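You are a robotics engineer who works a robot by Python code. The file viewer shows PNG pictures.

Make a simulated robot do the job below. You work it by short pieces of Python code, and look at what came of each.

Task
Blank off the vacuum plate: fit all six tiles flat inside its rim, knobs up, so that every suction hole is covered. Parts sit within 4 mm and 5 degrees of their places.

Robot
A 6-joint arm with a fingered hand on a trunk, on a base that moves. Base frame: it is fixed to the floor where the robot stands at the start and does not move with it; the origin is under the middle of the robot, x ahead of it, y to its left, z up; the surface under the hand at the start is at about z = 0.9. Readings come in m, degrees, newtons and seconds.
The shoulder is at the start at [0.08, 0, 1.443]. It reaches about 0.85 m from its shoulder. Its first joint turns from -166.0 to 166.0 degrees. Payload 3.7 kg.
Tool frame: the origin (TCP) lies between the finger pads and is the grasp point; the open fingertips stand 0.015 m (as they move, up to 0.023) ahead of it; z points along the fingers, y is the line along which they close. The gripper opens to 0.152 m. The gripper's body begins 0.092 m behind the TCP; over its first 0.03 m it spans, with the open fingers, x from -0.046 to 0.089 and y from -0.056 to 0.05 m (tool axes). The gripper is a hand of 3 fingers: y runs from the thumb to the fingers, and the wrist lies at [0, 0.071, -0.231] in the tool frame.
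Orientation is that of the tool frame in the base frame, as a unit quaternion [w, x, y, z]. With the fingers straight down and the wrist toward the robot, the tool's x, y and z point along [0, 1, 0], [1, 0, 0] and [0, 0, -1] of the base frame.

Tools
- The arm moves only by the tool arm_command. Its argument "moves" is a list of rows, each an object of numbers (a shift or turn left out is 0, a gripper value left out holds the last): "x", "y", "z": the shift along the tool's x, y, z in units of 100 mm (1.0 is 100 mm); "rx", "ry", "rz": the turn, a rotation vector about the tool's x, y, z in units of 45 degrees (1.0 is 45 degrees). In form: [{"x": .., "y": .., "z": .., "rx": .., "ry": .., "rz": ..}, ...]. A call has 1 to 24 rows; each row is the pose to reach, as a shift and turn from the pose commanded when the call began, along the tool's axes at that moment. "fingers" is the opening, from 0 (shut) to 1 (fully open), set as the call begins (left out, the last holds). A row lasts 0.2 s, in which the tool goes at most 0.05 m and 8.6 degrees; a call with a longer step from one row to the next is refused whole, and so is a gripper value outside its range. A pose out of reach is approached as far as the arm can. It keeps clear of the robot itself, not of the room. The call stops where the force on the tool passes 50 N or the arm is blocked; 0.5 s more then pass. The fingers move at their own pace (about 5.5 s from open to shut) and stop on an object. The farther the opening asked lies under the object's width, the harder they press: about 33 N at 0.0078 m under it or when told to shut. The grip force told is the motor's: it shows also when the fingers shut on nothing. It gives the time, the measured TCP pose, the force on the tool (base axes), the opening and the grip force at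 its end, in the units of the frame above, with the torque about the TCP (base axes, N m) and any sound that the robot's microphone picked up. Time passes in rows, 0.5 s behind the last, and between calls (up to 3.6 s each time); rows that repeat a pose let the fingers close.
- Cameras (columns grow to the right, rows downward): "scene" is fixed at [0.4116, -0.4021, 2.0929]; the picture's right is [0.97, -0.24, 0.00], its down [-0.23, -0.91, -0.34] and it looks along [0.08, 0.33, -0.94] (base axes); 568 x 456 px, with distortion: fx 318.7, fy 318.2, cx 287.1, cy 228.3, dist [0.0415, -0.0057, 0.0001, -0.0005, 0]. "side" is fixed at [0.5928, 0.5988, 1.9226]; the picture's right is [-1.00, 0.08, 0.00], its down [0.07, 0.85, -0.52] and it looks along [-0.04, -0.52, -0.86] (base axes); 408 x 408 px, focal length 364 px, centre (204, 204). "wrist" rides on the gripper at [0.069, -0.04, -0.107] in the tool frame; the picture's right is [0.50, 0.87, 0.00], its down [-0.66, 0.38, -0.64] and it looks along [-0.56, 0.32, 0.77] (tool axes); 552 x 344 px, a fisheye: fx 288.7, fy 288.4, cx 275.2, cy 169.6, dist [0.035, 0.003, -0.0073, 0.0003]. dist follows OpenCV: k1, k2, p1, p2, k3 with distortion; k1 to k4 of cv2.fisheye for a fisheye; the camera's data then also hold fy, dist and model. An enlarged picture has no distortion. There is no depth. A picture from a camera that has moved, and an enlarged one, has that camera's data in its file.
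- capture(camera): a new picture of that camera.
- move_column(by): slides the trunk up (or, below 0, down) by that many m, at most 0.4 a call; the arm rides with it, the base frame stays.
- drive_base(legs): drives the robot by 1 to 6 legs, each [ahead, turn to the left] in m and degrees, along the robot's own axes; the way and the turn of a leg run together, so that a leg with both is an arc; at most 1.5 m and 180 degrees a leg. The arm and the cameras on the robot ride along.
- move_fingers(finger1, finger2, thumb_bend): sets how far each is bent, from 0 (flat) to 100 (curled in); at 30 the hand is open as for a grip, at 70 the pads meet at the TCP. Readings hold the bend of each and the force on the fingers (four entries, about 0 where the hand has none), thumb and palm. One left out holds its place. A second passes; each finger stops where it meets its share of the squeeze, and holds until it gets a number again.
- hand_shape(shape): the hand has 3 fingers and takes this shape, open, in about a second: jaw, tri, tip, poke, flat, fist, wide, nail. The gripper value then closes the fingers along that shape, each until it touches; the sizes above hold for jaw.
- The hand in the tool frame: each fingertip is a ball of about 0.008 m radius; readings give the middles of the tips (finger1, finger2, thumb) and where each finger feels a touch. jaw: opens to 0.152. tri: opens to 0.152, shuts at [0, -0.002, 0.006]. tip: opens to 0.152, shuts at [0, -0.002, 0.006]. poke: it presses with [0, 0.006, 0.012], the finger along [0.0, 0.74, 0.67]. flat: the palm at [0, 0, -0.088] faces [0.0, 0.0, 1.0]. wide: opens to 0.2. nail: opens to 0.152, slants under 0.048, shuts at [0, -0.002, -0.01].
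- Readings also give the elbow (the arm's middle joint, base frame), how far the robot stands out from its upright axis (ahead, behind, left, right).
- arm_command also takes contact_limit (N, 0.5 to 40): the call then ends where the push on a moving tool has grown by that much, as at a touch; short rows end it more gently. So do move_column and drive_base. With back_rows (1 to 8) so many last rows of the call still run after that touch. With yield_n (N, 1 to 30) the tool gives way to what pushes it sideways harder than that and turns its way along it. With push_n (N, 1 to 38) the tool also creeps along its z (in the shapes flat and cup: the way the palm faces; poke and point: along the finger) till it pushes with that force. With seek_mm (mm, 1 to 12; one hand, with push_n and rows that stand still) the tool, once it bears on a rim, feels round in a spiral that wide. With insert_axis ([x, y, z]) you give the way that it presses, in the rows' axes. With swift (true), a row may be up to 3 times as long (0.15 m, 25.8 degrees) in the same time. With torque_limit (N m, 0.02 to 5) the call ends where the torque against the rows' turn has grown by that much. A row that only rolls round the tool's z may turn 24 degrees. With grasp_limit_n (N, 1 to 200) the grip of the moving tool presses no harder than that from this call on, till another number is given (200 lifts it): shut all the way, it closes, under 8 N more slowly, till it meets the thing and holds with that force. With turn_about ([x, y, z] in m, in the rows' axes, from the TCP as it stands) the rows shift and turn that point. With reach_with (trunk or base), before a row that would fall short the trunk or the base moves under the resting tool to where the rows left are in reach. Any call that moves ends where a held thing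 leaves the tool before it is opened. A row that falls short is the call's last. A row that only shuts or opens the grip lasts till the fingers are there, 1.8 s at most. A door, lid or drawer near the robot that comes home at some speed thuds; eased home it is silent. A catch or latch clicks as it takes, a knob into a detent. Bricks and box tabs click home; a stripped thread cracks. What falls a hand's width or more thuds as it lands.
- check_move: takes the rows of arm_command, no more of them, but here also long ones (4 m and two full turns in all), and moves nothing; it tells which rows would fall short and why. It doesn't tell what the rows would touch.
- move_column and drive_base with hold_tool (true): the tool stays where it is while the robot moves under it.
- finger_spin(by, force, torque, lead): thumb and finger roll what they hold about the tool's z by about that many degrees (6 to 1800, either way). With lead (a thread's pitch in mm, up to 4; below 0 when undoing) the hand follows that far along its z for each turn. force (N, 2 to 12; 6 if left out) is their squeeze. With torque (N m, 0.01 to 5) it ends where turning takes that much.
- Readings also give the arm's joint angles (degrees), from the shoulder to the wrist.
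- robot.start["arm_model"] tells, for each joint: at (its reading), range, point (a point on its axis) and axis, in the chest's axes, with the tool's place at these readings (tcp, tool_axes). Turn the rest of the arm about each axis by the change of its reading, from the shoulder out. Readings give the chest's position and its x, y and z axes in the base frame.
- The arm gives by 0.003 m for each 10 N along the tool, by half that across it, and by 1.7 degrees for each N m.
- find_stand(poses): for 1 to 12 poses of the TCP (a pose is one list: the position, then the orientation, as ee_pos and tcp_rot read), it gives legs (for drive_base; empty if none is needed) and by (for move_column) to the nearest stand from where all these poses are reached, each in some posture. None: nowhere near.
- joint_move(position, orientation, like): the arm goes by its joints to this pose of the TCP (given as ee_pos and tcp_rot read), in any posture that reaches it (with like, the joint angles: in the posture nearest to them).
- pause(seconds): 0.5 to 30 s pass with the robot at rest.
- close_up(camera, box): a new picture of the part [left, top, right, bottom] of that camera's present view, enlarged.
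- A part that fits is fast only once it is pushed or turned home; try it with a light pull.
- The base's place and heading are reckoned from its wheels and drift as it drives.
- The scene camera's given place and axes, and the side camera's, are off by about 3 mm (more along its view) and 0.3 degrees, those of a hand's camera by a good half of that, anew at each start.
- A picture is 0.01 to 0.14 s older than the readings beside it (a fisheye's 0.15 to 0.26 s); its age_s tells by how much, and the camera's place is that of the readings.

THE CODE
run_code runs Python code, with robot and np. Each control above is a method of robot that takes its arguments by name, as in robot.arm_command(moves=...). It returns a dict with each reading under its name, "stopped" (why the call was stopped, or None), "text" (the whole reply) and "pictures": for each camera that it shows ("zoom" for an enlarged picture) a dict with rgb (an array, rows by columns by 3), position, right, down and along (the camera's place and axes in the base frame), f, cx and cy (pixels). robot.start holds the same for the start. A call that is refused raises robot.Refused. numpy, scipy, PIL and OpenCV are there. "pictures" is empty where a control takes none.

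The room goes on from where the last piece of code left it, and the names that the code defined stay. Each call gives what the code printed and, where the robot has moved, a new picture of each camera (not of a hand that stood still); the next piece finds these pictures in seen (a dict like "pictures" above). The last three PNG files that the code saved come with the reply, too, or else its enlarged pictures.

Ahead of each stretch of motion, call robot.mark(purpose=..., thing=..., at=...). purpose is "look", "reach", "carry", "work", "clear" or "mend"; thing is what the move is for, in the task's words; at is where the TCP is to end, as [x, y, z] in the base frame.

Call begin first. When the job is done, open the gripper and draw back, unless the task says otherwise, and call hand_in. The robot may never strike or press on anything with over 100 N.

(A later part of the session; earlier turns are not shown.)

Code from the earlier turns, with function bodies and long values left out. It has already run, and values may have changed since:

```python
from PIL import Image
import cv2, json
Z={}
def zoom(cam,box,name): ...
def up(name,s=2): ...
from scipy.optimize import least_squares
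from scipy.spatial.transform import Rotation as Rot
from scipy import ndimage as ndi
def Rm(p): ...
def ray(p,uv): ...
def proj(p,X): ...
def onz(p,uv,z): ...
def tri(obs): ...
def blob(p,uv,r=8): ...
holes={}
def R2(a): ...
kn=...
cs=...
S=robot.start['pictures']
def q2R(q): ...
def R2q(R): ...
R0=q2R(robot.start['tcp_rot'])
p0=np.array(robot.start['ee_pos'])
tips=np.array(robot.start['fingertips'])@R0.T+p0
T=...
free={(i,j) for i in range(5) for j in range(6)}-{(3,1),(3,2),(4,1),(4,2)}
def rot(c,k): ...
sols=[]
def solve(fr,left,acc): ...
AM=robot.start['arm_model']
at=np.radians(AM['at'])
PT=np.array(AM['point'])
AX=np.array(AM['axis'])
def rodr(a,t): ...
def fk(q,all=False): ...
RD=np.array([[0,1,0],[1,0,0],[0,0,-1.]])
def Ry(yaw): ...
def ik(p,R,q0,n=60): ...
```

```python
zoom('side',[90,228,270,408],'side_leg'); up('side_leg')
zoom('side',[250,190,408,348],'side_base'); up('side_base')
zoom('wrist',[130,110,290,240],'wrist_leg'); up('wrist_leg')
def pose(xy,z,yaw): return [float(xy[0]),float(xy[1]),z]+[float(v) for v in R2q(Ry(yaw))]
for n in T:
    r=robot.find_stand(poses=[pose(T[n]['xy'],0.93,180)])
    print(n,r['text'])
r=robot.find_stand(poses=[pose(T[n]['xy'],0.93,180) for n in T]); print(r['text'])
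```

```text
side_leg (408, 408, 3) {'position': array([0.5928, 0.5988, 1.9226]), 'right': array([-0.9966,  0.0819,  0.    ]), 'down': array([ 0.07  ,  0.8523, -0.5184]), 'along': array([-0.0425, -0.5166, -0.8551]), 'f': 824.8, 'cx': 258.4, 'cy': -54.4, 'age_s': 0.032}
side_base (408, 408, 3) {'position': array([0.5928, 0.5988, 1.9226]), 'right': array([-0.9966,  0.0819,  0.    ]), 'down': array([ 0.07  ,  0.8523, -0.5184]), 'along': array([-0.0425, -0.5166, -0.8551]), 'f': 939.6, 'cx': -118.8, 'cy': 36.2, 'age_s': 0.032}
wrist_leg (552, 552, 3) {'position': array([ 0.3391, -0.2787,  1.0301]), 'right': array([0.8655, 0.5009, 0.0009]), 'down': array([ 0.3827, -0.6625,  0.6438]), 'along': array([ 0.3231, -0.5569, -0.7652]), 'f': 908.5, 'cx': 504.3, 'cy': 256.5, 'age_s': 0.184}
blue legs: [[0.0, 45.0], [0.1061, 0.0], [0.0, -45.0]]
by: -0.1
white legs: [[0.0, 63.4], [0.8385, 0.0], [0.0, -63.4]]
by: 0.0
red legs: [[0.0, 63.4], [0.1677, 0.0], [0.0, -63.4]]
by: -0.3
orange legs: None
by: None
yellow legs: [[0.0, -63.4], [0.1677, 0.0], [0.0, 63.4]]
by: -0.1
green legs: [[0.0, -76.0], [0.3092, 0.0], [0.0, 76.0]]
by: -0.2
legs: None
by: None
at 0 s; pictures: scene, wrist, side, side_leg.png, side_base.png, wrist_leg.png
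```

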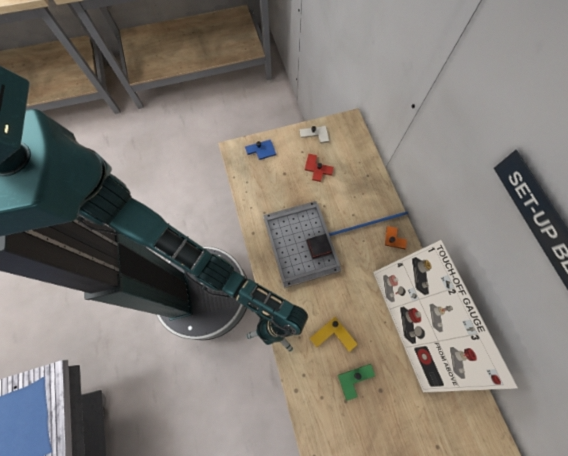

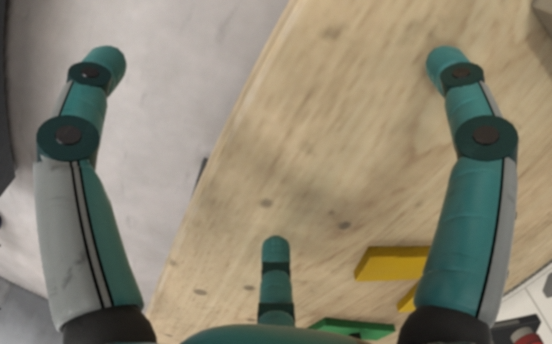

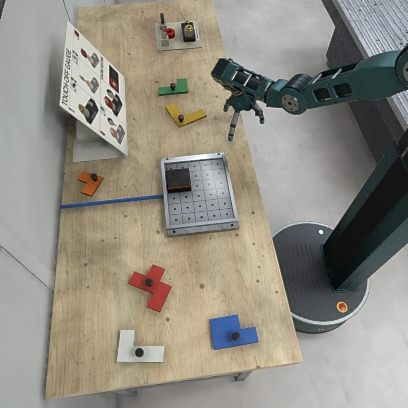

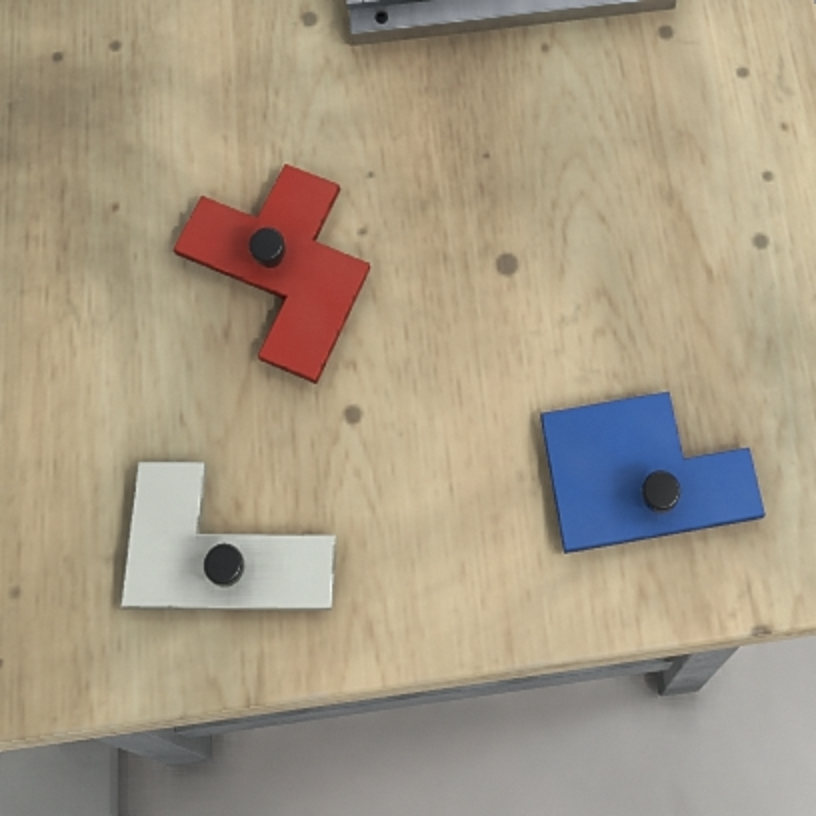

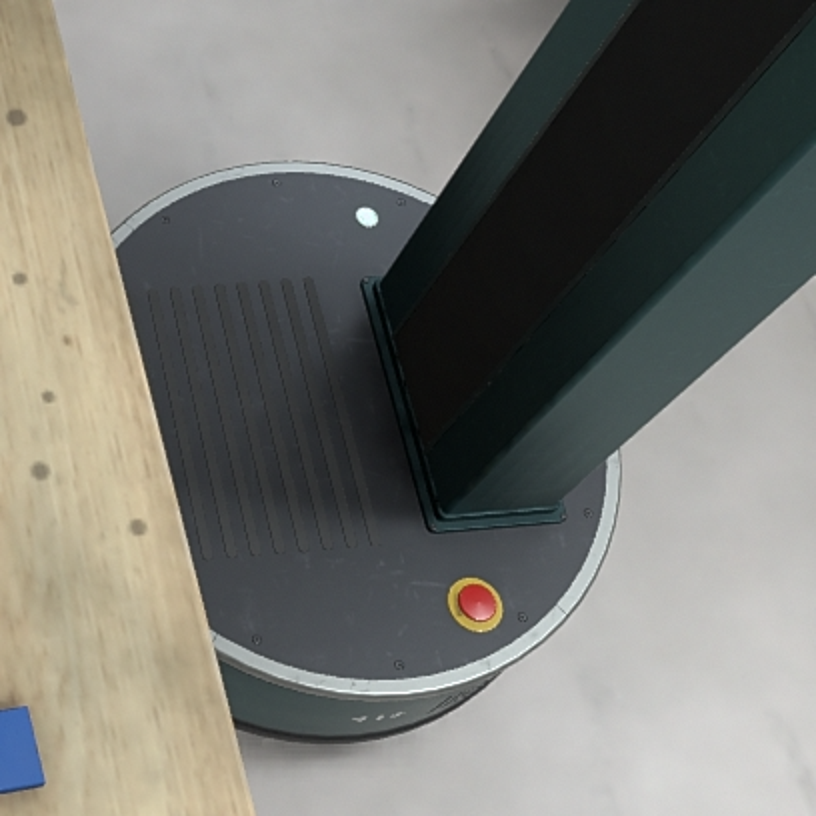

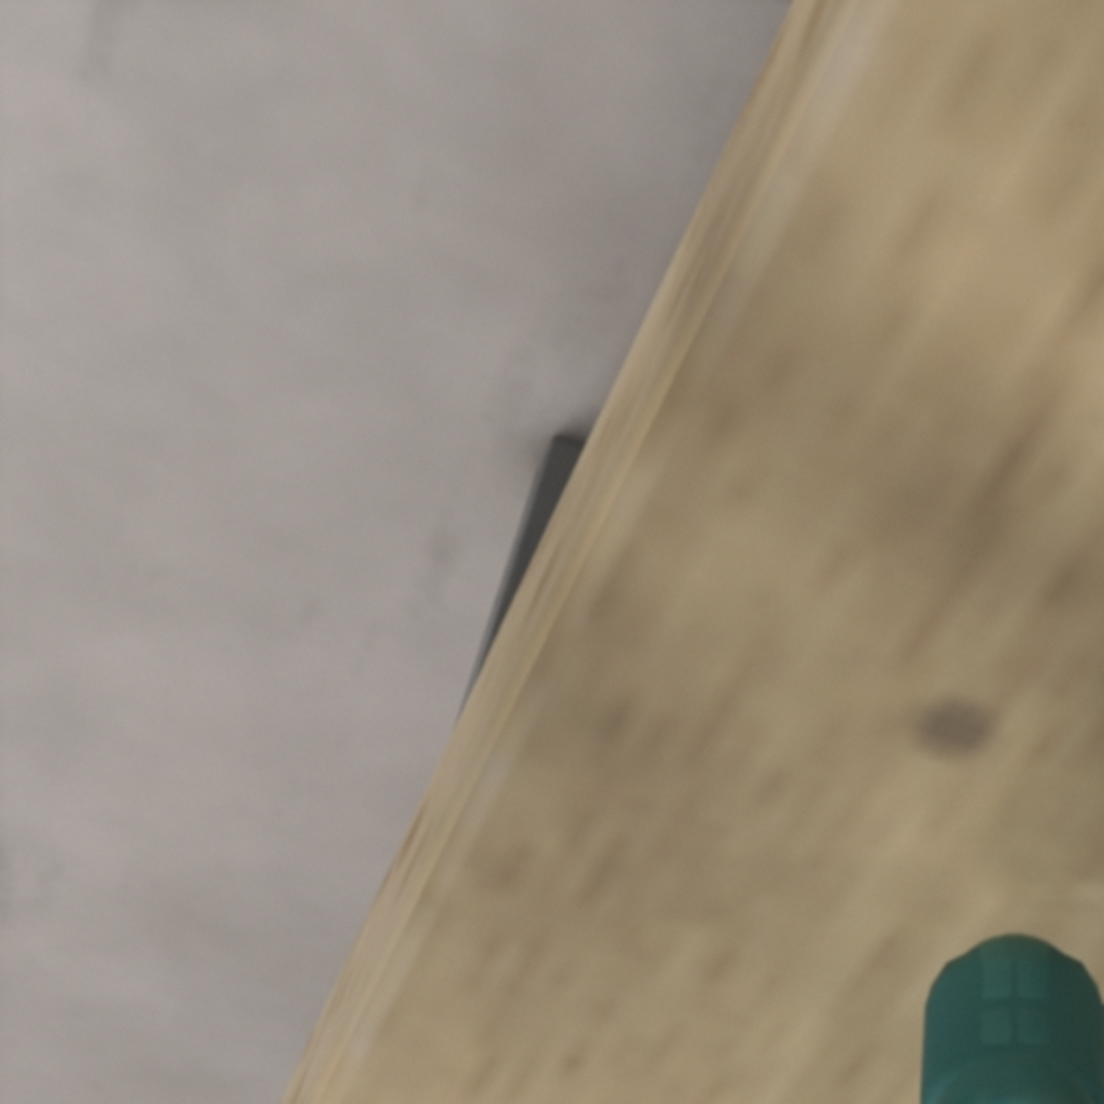

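```python
print('leg feet',onz(Z['side_leg'],np.array([(663,696),(697,692),(172,766),(208,761)])/2,0), onz(Z['wrist_leg'],np.array([(555,436),(585,440)])/2,0))
P0=np.array([0.4806,-0.1611]); PA=np.radians(2.48)
sol=sols[0]
for n in T:
    T[n]['cell']=sol[n][0]; T[n]['k']=sol[n][1]
    T[n]['goal']=P0+R2(PA)@(np.array(sol[n][0])*0.04); T[n]['d']=(2.48+90*sol[n][1]-T[n]['yaw']+180)%360-180
    print(n,T[n]['goal'],T[n]['d'])
_,_,P00,_=fk(np.zeros(7),True); pz,Rz0=fk(np.zeros(7))
Wt=Rz0.T@(P00[5]-pz)
L1=np.hypot(.035,.3414); L2=np.hypot(.035,.2617); a1=np.arctan2(.035,.3414); a2=np.arctan2(.035,.2617)
def aik(p,R,base=(0,0,0),cz=1.4424):
    Rb=rodr(np.array([0,0,1.]),np.radians(base[2]))
    p=Rb.T@(np.array(p)-[base[0],base[1],cz]); R=Rb.T@R
    w=p+R@Wt-[0.08,0,0]; r=np.hypot(w[0],w[1]); D=np.linalg.norm(w)
    if D>L1+L2-1e-4 or D<0.1: return None
    q1=-np.arctan2(w[1],w[0])
    e=np.arccos((D*D-L1*L1-L2*L2)/(2*L1*L2)); q4=e+a1+a2
    q2=np.arctan2(r,-w[2])-np.arctan2(L2*np.sin(e),L1+L2*np.cos(e))-a1
    Ra=rodr(np.array([0,0,-1.]),q1)@rodr(np.array([0,-1.,0]),q2+q4)
    M=Ra.T@R@Rz0.T   # Rz(-q5) Ry(-q6) Rz(-q7)
    b=np.arccos(np.clip(M[2,2],-1,1)); a=np.arctan2(M[1,2],M[0,2]); c=np.arctan2(M[2,1],-M[2,0])
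    return np.degrees([q1,q2,0,q4,-a,-b,-c])
print(aik(p0,R0))
RGd=np.array(AM['range'])
def margin(q):
    if q is None: return -99
    m=np.minimum(q-RGd[:,0],RGd[:,1]-q); m[2]=99; m[3]=min(m[3],q[3]-22)
    return m.min()
def ranges(mask,vals):
    out=[];s=None
    for v,m in zip(vals,mask):
        if m and s is None: s=v
        if m: l=v
        if not m and s is not None: out.append((int(s),int(l))); s=None
    if s is not None: out.append((int(s),int(l)))
    return out
ys=np.arange(-180,181,2)
for cz in [1.475,1.44,1.35,1.25]:
    print('cz',cz)
    for r in [.2,.25,.3,.35,.4,.45,.5,.55,.6,.63,.66]:
        print('  ',r,ranges([margin(aik([.08+r,0,.95],Ry(y),cz=cz))>1 for y in ys],ys))
```

```text
leg feet [[0.4251 0.4364 0.    ]
 [0.3889 0.4356 0.    ]
 [0.9381 0.4597 0.    ]
 [0.9012 0.4581 0.    ]] [[ 0.4571 -1.1284  0.    ]
 [ 0.477  -1.1211  0.    ]]
blue [0.5136 0.0005] 177.77999999999997
white [ 0.6005 -0.1559] -172.51999999999998
red [ 0.5171 -0.0794] 28.97999999999999
orange [ 0.4806 -0.1611] 28.47999999999999
yellow [0.6318 0.0456] -21.919999999999987
green [ 0.5553 -0.0378] 179.17999999999995
[  43.135    40.6651    0.       45.4057  -28.7899 -114.5496  -48.5883]
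cz 1.475
   0.2 [(-174, -94), (94, 174)]
   0.25 [(-172, -90), (90, 172)]
   0.3 [(-172, -88), (88, 172)]
   0.35 [(-172, -82), (82, 172)]
   0.4 [(-172, -74), (74, 172)]
   0.45 [(-172, -56), (56, 172)]
   0.5 [(-172, -70), (70, 172)]
   0.55 [(-172, -112), (112, 172)]
   0.6 []
   0.63 []
   0.66 []
cz 1.44
   0.2 [(-174, -104), (104, 174)]
   0.25 [(-172, -100), (100, 172)]
   0.3 [(-172, -96), (96, 172)]
   0.35 [(-172, -92), (92, 172)]
   0.4 [(-172, -84), (84, 172)]
   0.45 [(-172, -74), (74, 172)]
   0.5 [(-172, -52), (52, 172)]
   0.55 [(-172, -98), (98, 172)]
   0.6 [(-174, -142), (142, 174)]
   0.63 []
   0.66 []
cz 1.35
   0.2 []
   0.25 [(-152, -130), (130, 152)]
   0.3 [(-168, -124), (124, 168)]
   0.35 [(-168, -118), (118, 168)]
   0.4 [(-168, -110), (110, 168)]
   0.45 [(-170, -100), (100, 170)]
   0.5 [(-170, -86), (86, 170)]
   0.55 [(-170, -68), (68, 170)]
   0.6 [(-172, -110), (110, 172)]
   0.63 [(-172, -138), (138, 172)]
   0.66 []
cz 1.25
   0.2 []
   0.25 []
   0.3 []
   0.35 []
   0.4 []
   0.45 [(-166, -132), (132, 166)]
   0.5 [(-168, -112), (112, 168)]
   0.55 [(-168, -94), (94, 168)]
   0.6 [(-170, -94), (94, 170)]
   0.63 [(-170, -118), (118, 170)]
   0.66 [(-172, -150), (150, 172)]
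at 0 s; pictures: none, as the robot has not moved
```

```python
def stand(ps):
    r=robot.find_stand(poses=ps)
    if r['legs'] is None: return None
    x=np.zeros(2);h=0
    for a,t in r['legs']:
        x+=a*np.array([np.cos(np.radians(h)),np.sin(np.radians(h))]); h+=t
    return x.round(3),round(h,1),r['by']
for y in [0,0.43,0.6]:
    for x in [0.7,0.76,0.82]:
        print(x,y,stand([pose([x,y],.95,145)]))
for yaw in [135,150,-150,-135]:
    print('orange',yaw,stand([pose(T['orange']['xy'],.93,yaw)]))
def row_to(p,R,pc,Rc):
    d=Rc.T@(np.array(p)-pc)/0.1; r=Rot.from_matrix(Rc.T@R).as_rotvec()/np.radians(45)
    return dict(zip(['x','y','z','rx','ry','rz'],map(float,np.r_[d,r])))
print(robot.check_move(moves=[row_to([.5,-.3,1.0],Ry(-90),p0,R0),row_to([.9,-.137,0.95],Ry(-160),p0,R0)])['text'])
```

```text
0.7 0 (array([0.075, 0.   ]), 0.0, -0.2)
0.76 0 (array([0.075, 0.   ]), 0.0, -0.2)
0.82 0 None
0.7 0.43 (array([0.075, 0.45 ]), 0.0, -0.2)
0.76 0.43 (array([0.375, 0.75 ]), 0.0, 0.0)
0.82 0.43 (array([0.45, 0.75]), 0.0, 0.0)
0.7 0.6 (array([0.15 , 0.675]), 0.0, 0.0)
0.76 0.6 (array([0.15 , 0.675]), 0.0, -0.2)
0.82 0.6 (array([0.3 , 0.75]), 0.0, 0.0)
orange 135 None
orange 150 None
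orange -150 None
orange -135 None
would fall short: row 1, 2 (row 1: joint 5 at its end (1 is at the shoulder); short by 0.141 m and 85.0 degrees; no clear posture reaches the last pose from here; it does with the base 0.3 m ahead and 0.0 to the left; with reach_with the robot looks for a place from which the rows are in reach)
fingertips at the last pose, as now bent (base frame): [[0.884, -0.22, 0.943], [0.835, -0.083, 0.943], [0.978, -0.108, 0.943]]
at 0 s; pictures: scene, wrist, side
```

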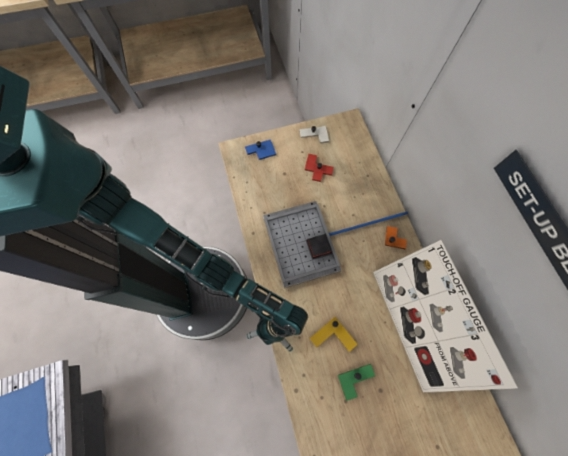

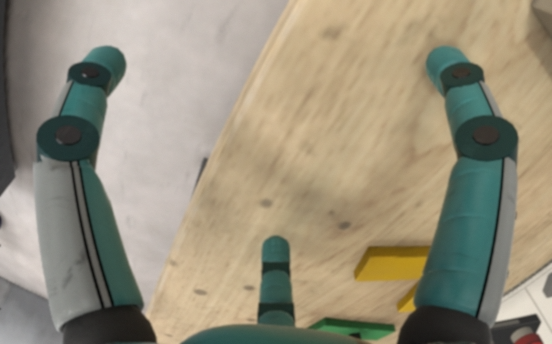

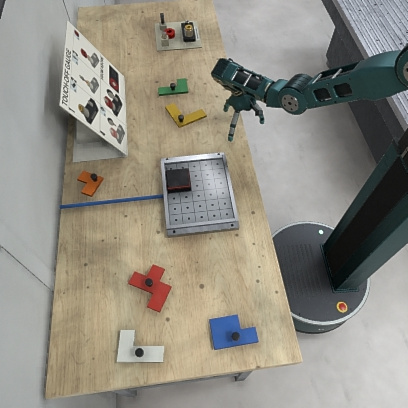

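```python
from scipy.interpolate import RegularGridInterpolator as RGI
rs=np.arange(0.12,0.72,0.01); hs=np.arange(0.26,0.58,0.02); ps=np.arange(0,181,4)
def marg2(r,h,y):
    q=aik([.08+r,0,1.0],Ry(y),cz=1.0+h)
    if q is None: return -30
    m=np.minimum(q-RGd[:,0],RGd[:,1]-q); m[2]=99; m[3]=min(m[3],(q[3]-20)/2); m[1]=q[1]+22
    return max(-30,m.min())
TAB=np.array([[[marg2(r,h,y) for y in ps] for h in hs] for r in rs])
MI=RGI((rs,hs,ps),TAB,bounds_error=False,fill_value=-30)
yy=np.arange(-180,180,3.)
def mm(xy,s,z,cz,yaws):
    d=np.array(xy)-s; r=np.hypot(*d); az=np.degrees(np.arctan2(d[1],d[0]))
    rel=np.abs((yaws-az+180)%360-180)
    return MI(np.c_[np.full(len(rel),r),np.full(len(rel),cz-z),rel])
def best(n,s,c1,c2):
    t=T[n]
    m=np.minimum.reduce([mm(t['xy'],s,.93,c1,yy),mm(t['xy'],s,.97,c1,yy),mm(t['goal'],s,.95,c2,yy+t['d']),mm(t['goal'],s,.985,c2,yy+t['d'])])
    i=m.argmax(); return round(m[i],1),int(yy[i])
czs=[1.30,1.34,1.38,1.42,1.45,1.475]
for sx in [.2,.28,.32,.34,.36,.38]:
    for sy in [0,-.04]:
        s=np.array([sx,sy]); print('shoulder',s)
        print('   same cz',{n:max((best(n,s,c,c),c) for c in czs) for n in T}.__repr__().replace('np.float64',''))
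        print('   free cz',{n:max((best(n,s,c,1.475),c) for c in czs) for n in T}.__repr__().replace('np.float64',''))
```

```text
shoulder [0.2 0. ]
   same cz {'blue': (((16.5), -48), 1.45), 'white': (((-30.0), -135), 1.42), 'red': (((15.8), 177), 1.42), 'orange': (((-30.0), -180), 1.475), 'yellow': (((20.7), 162), 1.42), 'green': (((-30.0), 24), 1.34)}
   free cz {'blue': (((18.1), -54), 1.45), 'white': (((-30.0), -135), 1.42), 'red': (((19.5), -180), 1.38), 'orange': (((-30.0), -180), 1.475), 'yellow': (((26.1), 171), 1.34), 'green': (((-30.0), 24), 1.34)}
shoulder [ 0.2  -0.04]
   same cz {'blue': (((10.1), -42), 1.42), 'white': (((-30.0), -180), 1.475), 'red': (((12.3), -168), 1.42), 'orange': (((-30.0), -177), 1.475), 'yellow': (((24.4), 177), 1.42), 'green': (((-30.0), -105), 1.3)}
   free cz {'blue': (((16.8), -48), 1.38), 'white': (((-30.0), -180), 1.475), 'red': (((17.7), -177), 1.34), 'orange': (((-30.0), -177), 1.475), 'yellow': (((27.9), 177), 1.38), 'green': (((-30.0), -171), 1.45)}
shoulder [0.28 0.  ]
   same cz {'blue': (((8.5), -63), 1.475), 'white': (((-7.3), -102), 1.34), 'red': (((10.3), -171), 1.45), 'orange': (((-3.5), 147), 1.34), 'yellow': (((23.9), 162), 1.475), 'green': (((-27.2), 90), 1.3)}
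   free cz {'blue': (((8.5), -63), 1.475), 'white': (((10.6), -105), 1.3), 'red': (((9.9), -168), 1.475), 'orange': (((7.7), -177), 1.3), 'yellow': (((24.2), 165), 1.38), 'green': (((-15.5), 105), 1.3)}
shoulder [ 0.28 -0.04]
   same cz {'blue': (((8.9), -54), 1.475), 'white': (((-21.2), -117), 1.3), 'red': (((8.7), -162), 1.45), 'orange': (((0.2), 165), 1.38), 'yellow': (((25.4), 171), 1.475), 'green': (((-15.1), 75), 1.34)}
   free cz {'blue': (((8.9), -54), 1.475), 'white': (((-12.1), -126), 1.3), 'red': (((7.7), -162), 1.475), 'orange': (((8.6), -174), 1.34), 'yellow': (((25.4), 171), 1.475), 'green': (((6.2), 75), 1.3)}
shoulder [0.32 0.  ]
   same cz {'blue': (((3.2), -69), 1.475), 'white': (((2.7), -90), 1.38), 'red': (((5.7), -162), 1.475), 'orange': (((6.2), 156), 1.42), 'yellow': (((19.0), 159), 1.475), 'green': (((-23.0), 69), 1.3)}
   free cz {'blue': (((3.2), -69), 1.475), 'white': (((17.3), -93), 1.3), 'red': (((5.7), -162), 1.475), 'orange': (((5.6), 177), 1.42), 'yellow': (((19.0), 159), 1.475), 'green': (((-2.9), 78), 1.3)}
shoulder [ 0.32 -0.04]
   same cz {'blue': (((3.8), -57), 1.475), 'white': (((-10.3), -96), 1.34), 'red': (((3.7), -156), 1.45), 'orange': (((3.8), -180), 1.45), 'yellow': (((20.1), 165), 1.475), 'green': (((-8.4), 69), 1.38)}
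   free cz {'blue': (((3.8), -57), 1.475), 'white': (((10.2), -99), 1.3), 'red': (((2.8), -156), 1.475), 'orange': (((4.3), -174), 1.45), 'yellow': (((20.1), 165), 1.475), 'green': (((8.6), 66), 1.34)}
shoulder [0.34 0.  ]
   same cz {'blue': (((0.5), -72), 1.475), 'white': (((7.4), -93), 1.42), 'red': (((3.2), -162), 1.475), 'orange': (((4.8), 156), 1.42), 'yellow': (((16.4), 156), 1.475), 'green': (((-21.4), 72), 1.34)}
   free cz {'blue': (((0.5), -72), 1.475), 'white': (((17.7), -93), 1.34), 'red': (((3.2), -162), 1.475), 'orange': (((3.6), 177), 1.45), 'yellow': (((16.4), 156), 1.475), 'green': (((1.4), 69), 1.3)}
shoulder [ 0.34 -0.04]
   same cz {'blue': (((1.1), -60), 1.475), 'white': (((-5.3), -96), 1.38), 'red': (((1.1), -153), 1.45), 'orange': (((2.0), -177), 1.475), 'yellow': (((17.6), 165), 1.475), 'green': (((-4.8), 60), 1.38)}
   free cz {'blue': (((1.1), -60), 1.475), 'white': (((13.7), -93), 1.3), 'red': (((0.5), -153), 1.475), 'orange': (((2.0), -177), 1.475), 'yellow': (((17.6), 165), 1.475), 'green': (((5.9), 69), 1.38)}
shoulder [0.36 0.  ]
   same cz {'blue': (((-2.1), -75), 1.475), 'white': (((11.2), -87), 1.42), 'red': (((0.8), -162), 1.475), 'orange': (((3.4), 153), 1.42), 'yellow': (((13.9), 153), 1.475), 'green': (((-19.1), 75), 1.38)}
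   free cz {'blue': (((-2.1), -75), 1.475), 'white': (((15.2), -99), 1.38), 'red': (((0.8), -162), 1.475), 'orange': (((2.2), 174), 1.475), 'yellow': (((13.9), 153), 1.475), 'green': (((3.8), 60), 1.3)}
shoulder [ 0.36 -0.04]
   same cz {'blue': (((-1.5), -60), 1.475), 'white': (((1.0), -84), 1.38), 'red': (((-1.5), -147), 1.475), 'orange': (((-0.1), -180), 1.475), 'yellow': (((15.2), 162), 1.475), 'green': (((-1.0), 66), 1.42)}
   free cz {'blue': (((-1.5), -60), 1.475), 'white': (((12.8), -93), 1.34), 'red': (((-1.5), -147), 1.475), 'orange': (((-0.1), -180), 1.475), 'yellow': (((15.2), 162), 1.475), 'green': (((3.3), 72), 1.42)}
shoulder [0.38 0.  ]
   same cz {'blue': (((-5.1), -78), 1.475), 'white': (((13.0), -96), 1.45), 'red': (((-1.5), -162), 1.475), 'orange': (((1.8), 150), 1.42), 'yellow': (((11.5), 150), 1.475), 'green': (((-15.9), 63), 1.38)}
   free cz {'blue': (((-5.1), -78), 1.475), 'white': (((13.2), -102), 1.45), 'red': (((-1.5), -162), 1.475), 'orange': (((0.6), 156), 1.475), 'yellow': (((11.5), 150), 1.475), 'green': (((1.4), 63), 1.34)}
shoulder [ 0.38 -0.04]
   same cz {'blue': (((-4.0), -60), 1.475), 'white': (((4.3), -93), 1.42), 'red': (((-3.8), -147), 1.475), 'orange': (((-1.8), 177), 1.475), 'yellow': (((12.5), 159), 1.475), 'green': (((0.0), 63), 1.42)}
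   free cz {'blue': (((-4.0), -60), 1.475), 'white': (((10.6), -99), 1.38), 'red': (((-3.8), -147), 1.475), 'orange': (((-1.8), 177), 1.475), 'yellow': (((12.5), 159), 1.475), 'green': (((0.6), 75), 1.45)}
at 0 s; pictures: none, as the robot has not moved
```

```python
def outline(cells,g=0.0005):
    E={}
    cs_=set(cells)
    for (i,j) in cells:
        c=[(2*i-1,2*j-1),(2*i+1,2*j-1),(2*i+1,2*j+1),(2*i-1,2*j+1)]
        for k,d in enumerate([(0,-1),(1,0),(0,1),(-1,0)]):
            if (i+d[0],j+d[1]) not in cs_: E[c[k]]=c[(k+1)%4]
    s=min(E); P=[s]
    while E[P[-1]]!=s: P.append(E[P[-1]])
    P=np.array(P,float); out=[]
    for k in range(len(P)):
        a=(P[k]-P[k-1])/2; b=(P[(k+1)%len(P)]-P[k])/2
        if abs(a@b)<.5: out.append(P[k]*0.02+g*(np.array([-a[1],a[0]])+np.array([-b[1],b[0]])))
    return np.array(out)
TH=0.010; G=0.0005
def samp(img,uv):
    return np.stack([ndi.map_coordinates(img[...,c],[uv[...,1]-.5,uv[...,0]-.5],order=1,mode='nearest') for c in range(3)],-1)
def iscol(n,c):
    r,g,b=c[...,0]+1,c[...,1]+1,c[...,2]+1
    if n=='blue': return (b>1.7*r)&(b>1.3*g)
    if n=='red': return (r>2.0*g)&(r>2.0*b)&(g<1.6*b)
    if n=='orange': return (r>1.5*g)&(g>1.5*b)
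    if n=='yellow': return (g>1.8*b)&(r<1.5*g)&(r>g)
    if n=='green': return (g>1.4*r)&(g>1.25*b)
    if n=='white': return (np.minimum(np.minimum(r,g),b)>0.83*np.maximum(np.maximum(r,g),b))&(g>75)&(r>b*0.99)
def edge_find(p,X,D,N,w,inside=None,thr=2.5):
    """X points, D edge directions, N outward normals (3D); returns found uv, image normals, ok"""
    img=p.setdefault('_f',None)
    if img is None: img=p['_f']=ndi.gaussian_filter(p['rgb'].astype(float),(.7,.7,0))
    uv=proj(p,X); t=proj(p,X+D*1e-3)-uv; t/=np.linalg.norm(t,axis=1,keepdims=True)
    nn=np.c_[t[:,1],-t[:,0]]; nn*=np.sign(((proj(p,X+N*1e-3)-uv)*nn).sum(1))[:,None]
    s=np.arange(-w-1,w+1.01,.25)
    pr=sum(samp(img,uv[:,None]+s[None,:,None]*nn[:,None]+k*t[:,None]) for k in (-1.5,0,1.5))/3
    gr=np.linalg.norm(pr[:,4:]-pr[:,:-4],axis=2); sc=s[2:-2]
    g2=gr.copy()
    if inside is not None:
        ins=inside(samp(img,uv[:,None]+(sc[None,:,None]-2.5)*nn[:,None]),samp(img,uv[:,None]+(sc[None,:,None]+2.5)*nn[:,None]))
        pk=np.zeros_like(ins); pk[:,1:-1]=(gr[:,1:-1]>=gr[:,:-2])&(gr[:,1:-1]>=gr[:,2:])
        g2=gr*(ins&pk)
    k=g2.argmax(1); ar=np.arange(len(k))
    ok=(g2[ar,k]>thr)&(k>1)&(k<len(sc)-2)
    k=np.clip(k,2,len(sc)-3); a,b,c=gr[ar,k-2],gr[ar,k],gr[ar,k+2]
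    off=sc[k]+.5*np.clip(.5*(a-c)/(a-2*b+c-1e-9),-1,1)
    H,W=img.shape[:2]; f=uv+off[:,None]*nn
    ok&=(f[:,0]>4)&(f[:,0]<W-4)&(f[:,1]>4)&(f[:,1]<H-4)&(((X-p['position'])@p['along'])>0.02)
    return f,nn,ok
def tile_samples(n,step=0.002):
    P=outline(T[n]['cells'],G); X=[];D=[];N=[]
    for a,b in zip(P,np.roll(P,-1,0)):
        L=np.linalg.norm(b-a); d=(b-a)/L
        for s in np.arange(0.003,L-0.0029,step): X.append(np.r_[a+s*d,0]); D.append(np.r_[d,0]); N.append([d[1],-d[0],0])
    return np.array(X),np.array(D),np.array(N)
def tile_obs(p,n,R,t,wmm,bottom=True):
    X,D,N=tile_samples(n)
    v=(p['position']-t)@R-X; dist=np.linalg.norm(v,axis=1); v/=dist[:,None]
    fac=(v*N).sum(1); ppm=p['f']/dist.mean()*1e-3
    w=max(2.,wmm*ppm); out=[]
    sil=lambda a,b: iscol(n,a)&(~iscol(n,b)|(b.sum(-1)<0.75*a.sum(-1))&(n=='white'))
    sets=[(fac<0,0,sil)]
    if bottom: sets.append((fac>0,-TH,sil))
    if wmm<=2 or not bottom: sets.append((fac*10*ppm>6,0,lambda a,b: iscol(n,a)&(iscol(n,b)|(not bottom))&((b.sum(-1)<a.sum(-1))|(not bottom))))
    for m,dz,fn in sets:
        if not m.any(): continue
        Xl=X[m]+[0,0,dz]
        f,nn,ok=edge_find(p,Xl@R.T+t,D[m]@R.T,N[m]@R.T,w,fn)
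        out.append((Xl[ok],f[ok],nn[ok],N[m][ok]))
    return [np.concatenate(a) for a in zip(*out)]
def Rz(d): return rodr(np.array([0,0,1.]),np.radians(d))
def P6(x): return Rot.from_rotvec(np.radians([x[3],x[4],0])).as_matrix()@Rz(x[5]),np.array(x[:3])
def fit_tile(n,pics,x0,free=(0,1,5),ws=(8,4,2,1),bottom=True,verbose=True):
    x=np.array(x0,float); free=list(free)
    for w in ws:
        R,t=P6(x); O=[tile_obs(p,n,R,t,w,bottom) for p in pics]
        def res(y):
            xx=x.copy(); xx[free]=y; R,t=P6(xx)
            return np.concatenate([((proj(p,o[0]@R.T+t)-o[1])*o[2]).sum(1)*np.linalg.norm(p['position']-t)/p['f']*1e3 for p,o in zip(pics,O)])
        s=least_squares(res,x[free],loss='cauchy',f_scale=w/5,x_scale=np.array([1e-3]*3+[1]*3)[free])
        x[free]=s.x
    if verbose: print(n,x,'n',[len(o[0]) for o in O],'med mm',np.median(np.abs(s.fun)).round(3))
    return x,O
def draw(p,items,O=None,s=2):
    im=cv2.resize(p['rgb'],None,fx=s,fy=s,interpolation=cv2.INTER_CUBIC)
    for n,x in items:
        R,t=P6(x); P=outline(T[n]['cells'],G)
        Q=np.concatenate([np.linspace(a,b,8) for a,b in zip(P,np.roll(P,-1,0))])
        uv=proj(p,np.c_[Q,np.zeros(len(Q))]@R.T+t)*s-.5
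        cv2.polylines(im,[np.int32(uv*16)],True,(255,0,255),1,cv2.LINE_AA,4)
        a=np.linspace(0,6.283,30); uv=proj(p,np.c_[.011*np.cos(a),.011*np.sin(a),0*a+.025]@R.T+t)*s-.5
        cv2.polylines(im,[np.int32(uv*16)],True,(255,255,0),1,cv2.LINE_AA,4)
    if O is not None:
        for u in O[1]: cv2.circle(im,tuple(np.int32((u*s-.5)*16)),16,(0,255,255),-1,cv2.LINE_AA,4)
    return im
OB={};ims=[]
for n in T:
    for c in ['side','scene']:
        p=Z[c+'_'+n]; k=onz(p,kn[n][c=='scene'],.935)[0]
        x,O=fit_tile(n,[p],[k[0],k[1],.91,0,0,T[n]['yaw']],ws=(4,2,1)); OB[c,n]=(x,O[0]); ims.append(cv2.resize(draw(p,[(n,x)],O[0],1),(408,408)))
Image.fromarray(np.vstack([np.hstack(ims[i:i+4]) for i in (0,4,8)])).save('fit.png')
```

```text
blue [0.4927 0.409  0.91   0.     0.     4.7856] n [181] med mm 0.098
blue [0.4912 0.4112 0.91   0.     0.     4.5504] n [228] med mm 0.101
white [ 0.7445  0.4271  0.91    0.      0.     -5.1226] n [158] med mm 0.155
white [ 0.7405  0.4287  0.91    0.      0.     -5.2737] n [129] med mm 0.086
red [  0.7195   0.2437   0.91     0.       0.     -26.8384] n [215] med mm 0.095
red [  0.7152   0.2451   0.91     0.       0.     -27.2182] n [254] med mm 0.152
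orange [  0.9017  -0.1377   0.91     0.       0.     -26.4288] n [201] med mm 0.112
orange [  0.8939  -0.1348   0.91     0.       0.     -26.6528] n [144] med mm 0.14
yellow [ 0.5979 -0.3843  0.91    0.      0.     24.4132] n [277] med mm 0.093
yellow [ 0.5909 -0.3786  0.91    0.      0.     24.0506] n [201] med mm 0.203
green [ 0.6219 -0.5599  0.91    0.      0.      3.5252] n [226] med mm 0.121
green [ 0.6142 -0.553   0.91    0.      0.      3.2903] n [183] med mm 0.072
at 0 s; pictures: fit.png
```

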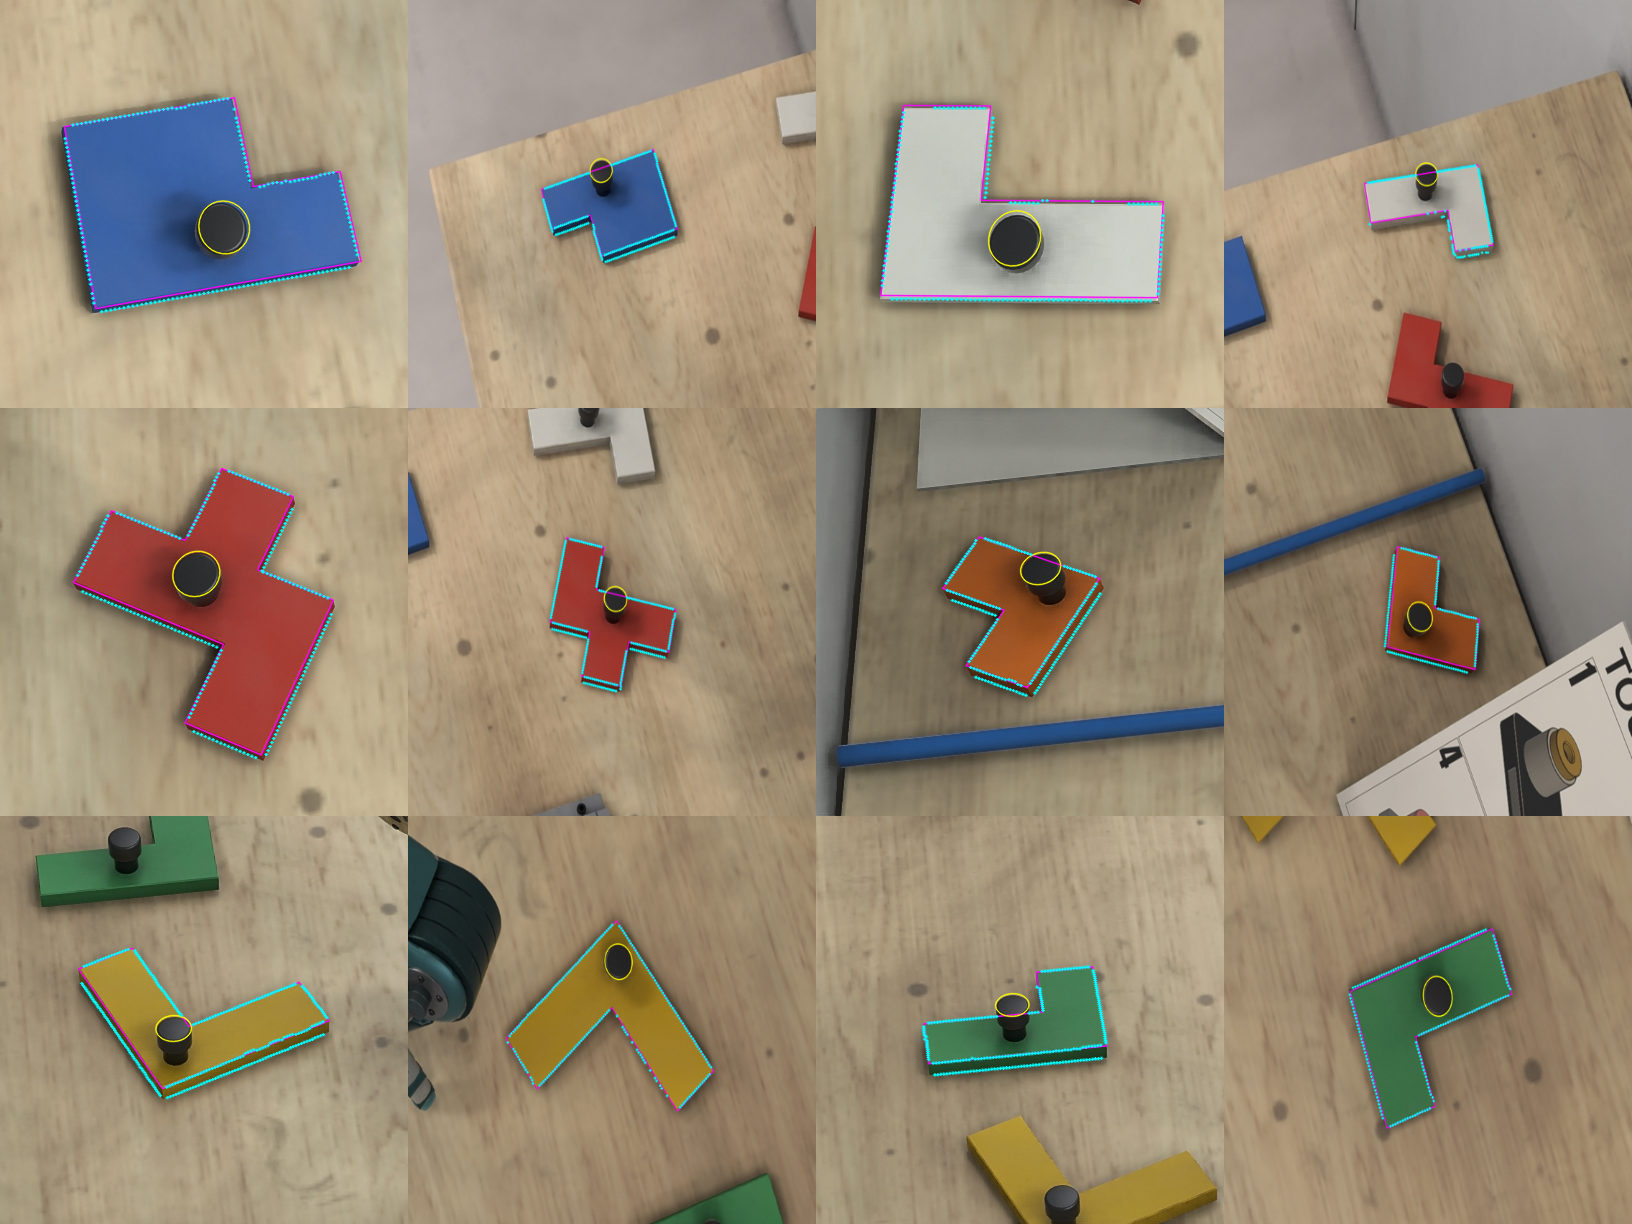

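```python
def adj(p,c):
    q=dict(p); M=Rm(p)@Rot.from_rotvec(np.radians(c[3:6])).as_matrix().T
    q['right'],q['down'],q['along']=M; q['position']=p['position']+np.array(c[:3])*1e-3
    return q
names=list(T)
def holeX(pl,ij): 
    ij=np.array(ij,float).reshape(-1,2); return np.c_[ij*.04@R2(np.radians(pl[3])).T+pl[:2],np.full(len(ij),pl[2])]
def res_fixed(y):
    C={'side':y[:6],'scene':y[6:12]}; pl=y[12:16]; tz,dg,dth=y[16:19]; r=[]
    for c in C:
        r+= [C[c][:3]/3,C[c][3:]/.25]
        p=adj(Z[c+'_plate'],C[c]); r.append((proj(p,holeX(pl,list(holes)))-np.array([h[c=='scene'] for h in holes.values()])).ravel()/.25)
        for k,n in enumerate(names):
            x=y[19+3*k:22+3*k]; o=OB[c,n][1]; p=adj(Z[c+'_'+n],C[c])
            X=o[0]*[1,1,1+dth/10]-o[3]*dg*1e-3
            r.append(((proj(p,X@Rz(x[2]).T+[x[0],x[1],tz])-o[1])*o[2]).sum(1)/(2 if n=='white' else 1))
    r.append([(tz-.91)/.001])
    return np.concatenate(r)
y0=np.r_[np.zeros(12),P0,.921,2.48,.91,0,0,np.concatenate([OB['side',n][0][[0,1,5]] for n in names])]
s=least_squares(res_fixed,y0,loss='soft_l1',f_scale=.5,x_scale='jac'); YF=y=s.x
print(y[:6],y[6:12],'plate',y[12:16],'tz,dg,dth',y[16:19]); print(dict(zip(names,y[19:].reshape(-1,3))), np.median(np.abs(s.fun)))
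CAM={'side':y[:6],'scene':y[6:12]}; PL=y[12:16]
for k,n in enumerate(names): T[n]['xy']=y[19+3*k:21+3*k]; T[n]['yaw']=y[21+3*k]
print(proj(adj(Z['side_hand'],CAM['side']),tips)*2, proj(adj(Z['scene_hand'],CAM['scene']),tips)*2)
def pl2w(X,pl=None):
    pl=PL if pl is None else pl
    return np.array(X,float)@Rz(pl[3]).T+pl[:3]
def w2pl(X,pl=None):
    pl=PL if pl is None else pl
    return (np.array(X,float)-pl[:3])@Rz(pl[3])
def zoomat(cam,X,half=34):
    u,v=proj(adj(S[cam],CAM[cam]),X)[0]; hx,hy=(half,half) if cam=='side' else (half*47/34,half*38/34)
    p=robot.close_up(camera=cam,box=[float(u-hx),float(v-hy),float(u+hx),float(v+hy)])['pictures']['zoom']
    return adj(p,CAM[cam])
import matplotlib; matplotlib.use('Agg')
```

```text
[-0.5516 -1.3968 -4.2972  0.0465  0.1095 -0.1909] [ 0.5512  1.3957  2.0084 -0.1406 -0.0213  0.075 ] plate [ 0.4788 -0.1608  0.9191  2.4463] tz,dg,dth [0.91   0.2161 0.0532]
{'blue': array([0.4907, 0.4097, 4.5837]), 'white': array([ 0.7407,  0.4272, -5.2878]), 'red': array([  0.7152,   0.2444, -27.0245]), 'orange': array([  0.895 ,  -0.1353, -26.5496]), 'yellow': array([ 0.5922, -0.3799, 24.2731]), 'green': array([ 0.6154, -0.5546,  3.4052])} 0.2213235224518039
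[[253.2598 699.0037]
 [206.2611 403.4303]
 [570.5798 526.7883]] [[614.2971 255.738 ]
 [733.7596 757.4843]
 [253.7483 612.5913]]
Traceback (most recent call last):
  File "code12", line 36, in <module>
    import matplotlib; matplotlib.use('Agg')
    ^^^^^^^^^^^^^^^^^
ModuleNotFoundError: No module named 'matplotlib'
at 0 s; pictures: none, as the robot has not moved
```

```python
G=0.0007
def rect(p,c,z,half=0.02,ppm=10,pl=None):
    g=(np.arange(int(2*half*1e3*ppm))+.5)/ppm*1e-3-half
    xx,yy_=np.meshgrid(c[0]+g,c[1]-g)
    uv=proj(p,pl2w(np.c_[xx.ravel(),yy_.ravel(),np.full(xx.size,z)],pl)).reshape(*xx.shape,2)
    return np.clip(samp(p['rgb'].astype(float),uv),0,255).astype(np.uint8)
def profile(p,axis,c0,lo,hi,z,span=0.018,pl=None):
    s=np.arange(-span,span,.0001); t=np.linspace(lo,hi,60)
    A,B=np.meshgrid(c0+s,t); X=np.c_[A.ravel(),B.ravel()] if axis==0 else np.c_[B.ravel(),A.ravel()]
    uv=proj(p,pl2w(np.c_[X,np.full(len(X),z)],pl)).reshape(*A.shape,2)
    pr=ndi.gaussian_filter1d(samp(p['rgb'].astype(float),uv).mean(0),2,axis=0); g=np.gradient(pr,axis=0); m=np.linalg.norm(g,axis=1)*10
    return [(round(float(s[k]*1e3),1),int(m[k]*np.sign(g[k].sum()))) for k in range(1,len(s)-1) if m[k]>m[k-1] and m[k]>=m[k+1] and m[k]>8]
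CZ={}
ims=[]
for c in ['side','scene']:
    row=[]
    for nm,cc in [('a',(-.02,-.02)),('b',(.18,-.02)),('c',(.18,.22)),('d',(-.02,.22))]:
        p=CZ[c,nm]=zoomat(c,pl2w([cc[0]*.6+.4*.08,cc[1]*.6+.4*.1,0]))
        im=rect(p,cc,0.0); cv2.drawMarker(im,(200,200),(255,0,0),cv2.MARKER_CROSS,14); row.append(im)
    ims.append(np.hstack(row))
    print(c,w2pl(p['position']))
    print(' x-',profile(CZ[c,'d'],0,-.02,.15,.2,0)); print(' x+',profile(CZ[c,'c'],0,.18,.15,.2,0))
    print(' y-',profile(CZ[c,'a'],1,-.02,0,.05,0)); print(' y+',profile(CZ[c,'d'],1,.22,0,.05,0))
    p=zoomat(c,pl2w([.13,.06,0.01]))
    print(' wp x-',profile(p,0,.10,.04,.08,0)); print(' wp y-',profile(p,1,.02,.11,.17,0)); print(' wp y+',profile(p,1,.10,.11,.17,0))
Image.fromarray(np.vstack(ims)).save('corners.png')
```

```text
side [0.1457 0.7527 0.9992]
 x- [(-13.8, 109), (-4.0, 13), (-3.0, -219), (-2.0, 9), (-1.2, -72), (0.7, 40), (3.5, 27), (4.7, 20), (16.3, -19)]
 x+ [(-16.5, 24), (-3.9, -10), (-2.8, -13), (-0.9, -107), (0.1, 104), (0.9, -10), (1.9, 104), (11.6, 11), (12.6, -204), (13.7, 13), (16.1, 14)]
 y- [(-8.5, -129), (-6.6, 8), (-5.4, -124), (-3.0, -8), (-0.3, -24), (0.8, 65), (4.3, 19), (7.2, 18), (16.3, -8)]
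 y+ [(-16.5, 21), (-6.3, -10), (-4.3, -13), (-3.3, 135), (-2.2, -8), (7.4, -121), (9.8, -10), (12.0, -29), (13.3, 9), (15.9, 12), (17.6, 17)]
 wp x- [(-16.5, 11), (-0.3, -151), (0.7, 32), (2.8, 80), (3.9, -70)]
 wp y- [(-17.3, 15), (-16.2, -125)]
 wp y+ [(-17.1, -9), (-16.1, 20), (-15.0, -9), (-1.6, 77), (-0.7, -47), (0.9, 73), (2.8, 8), (16.7, -15)]
scene [-0.0768 -0.2368  1.1758]
 x- [(-12.7, -23), (-11.7, 24), (-1.2, -43), (0.2, -65), (1.4, 13), (3.5, 26), (16.6, -17)]
 x+ [(-16.5, 18), (-3.1, -9), (-0.9, -66), (0.4, 33), (1.6, 28), (3.7, 15), (14.3, -57)]
 y- [(-17.2, -10), (-15.4, -11), (-13.5, -8), (-12.1, 33), (-10.5, 42), (0.2, -18), (4.9, 9), (6.4, 8), (16.7, -17)]
 y+ [(-16.6, 18), (-4.9, -24), (-1.0, -43), (0.3, 30), (2.7, 51), (5.1, 31), (15.7, -34)]
 wp x- [(-16.5, 13), (-0.8, -59), (0.8, 13), (3.7, -50), (4.7, 28), (5.8, -42), (7.6, 73), (9.2, -52)]
 wp y- [(-0.9, -44), (0.6, 19), (5.3, -36), (7.1, -10), (9.2, 63), (11.1, -40)]
 wp y+ [(3.4, -27), (5.1, 90), (16.8, -13)]
at 0 s; pictures: corners.png
```

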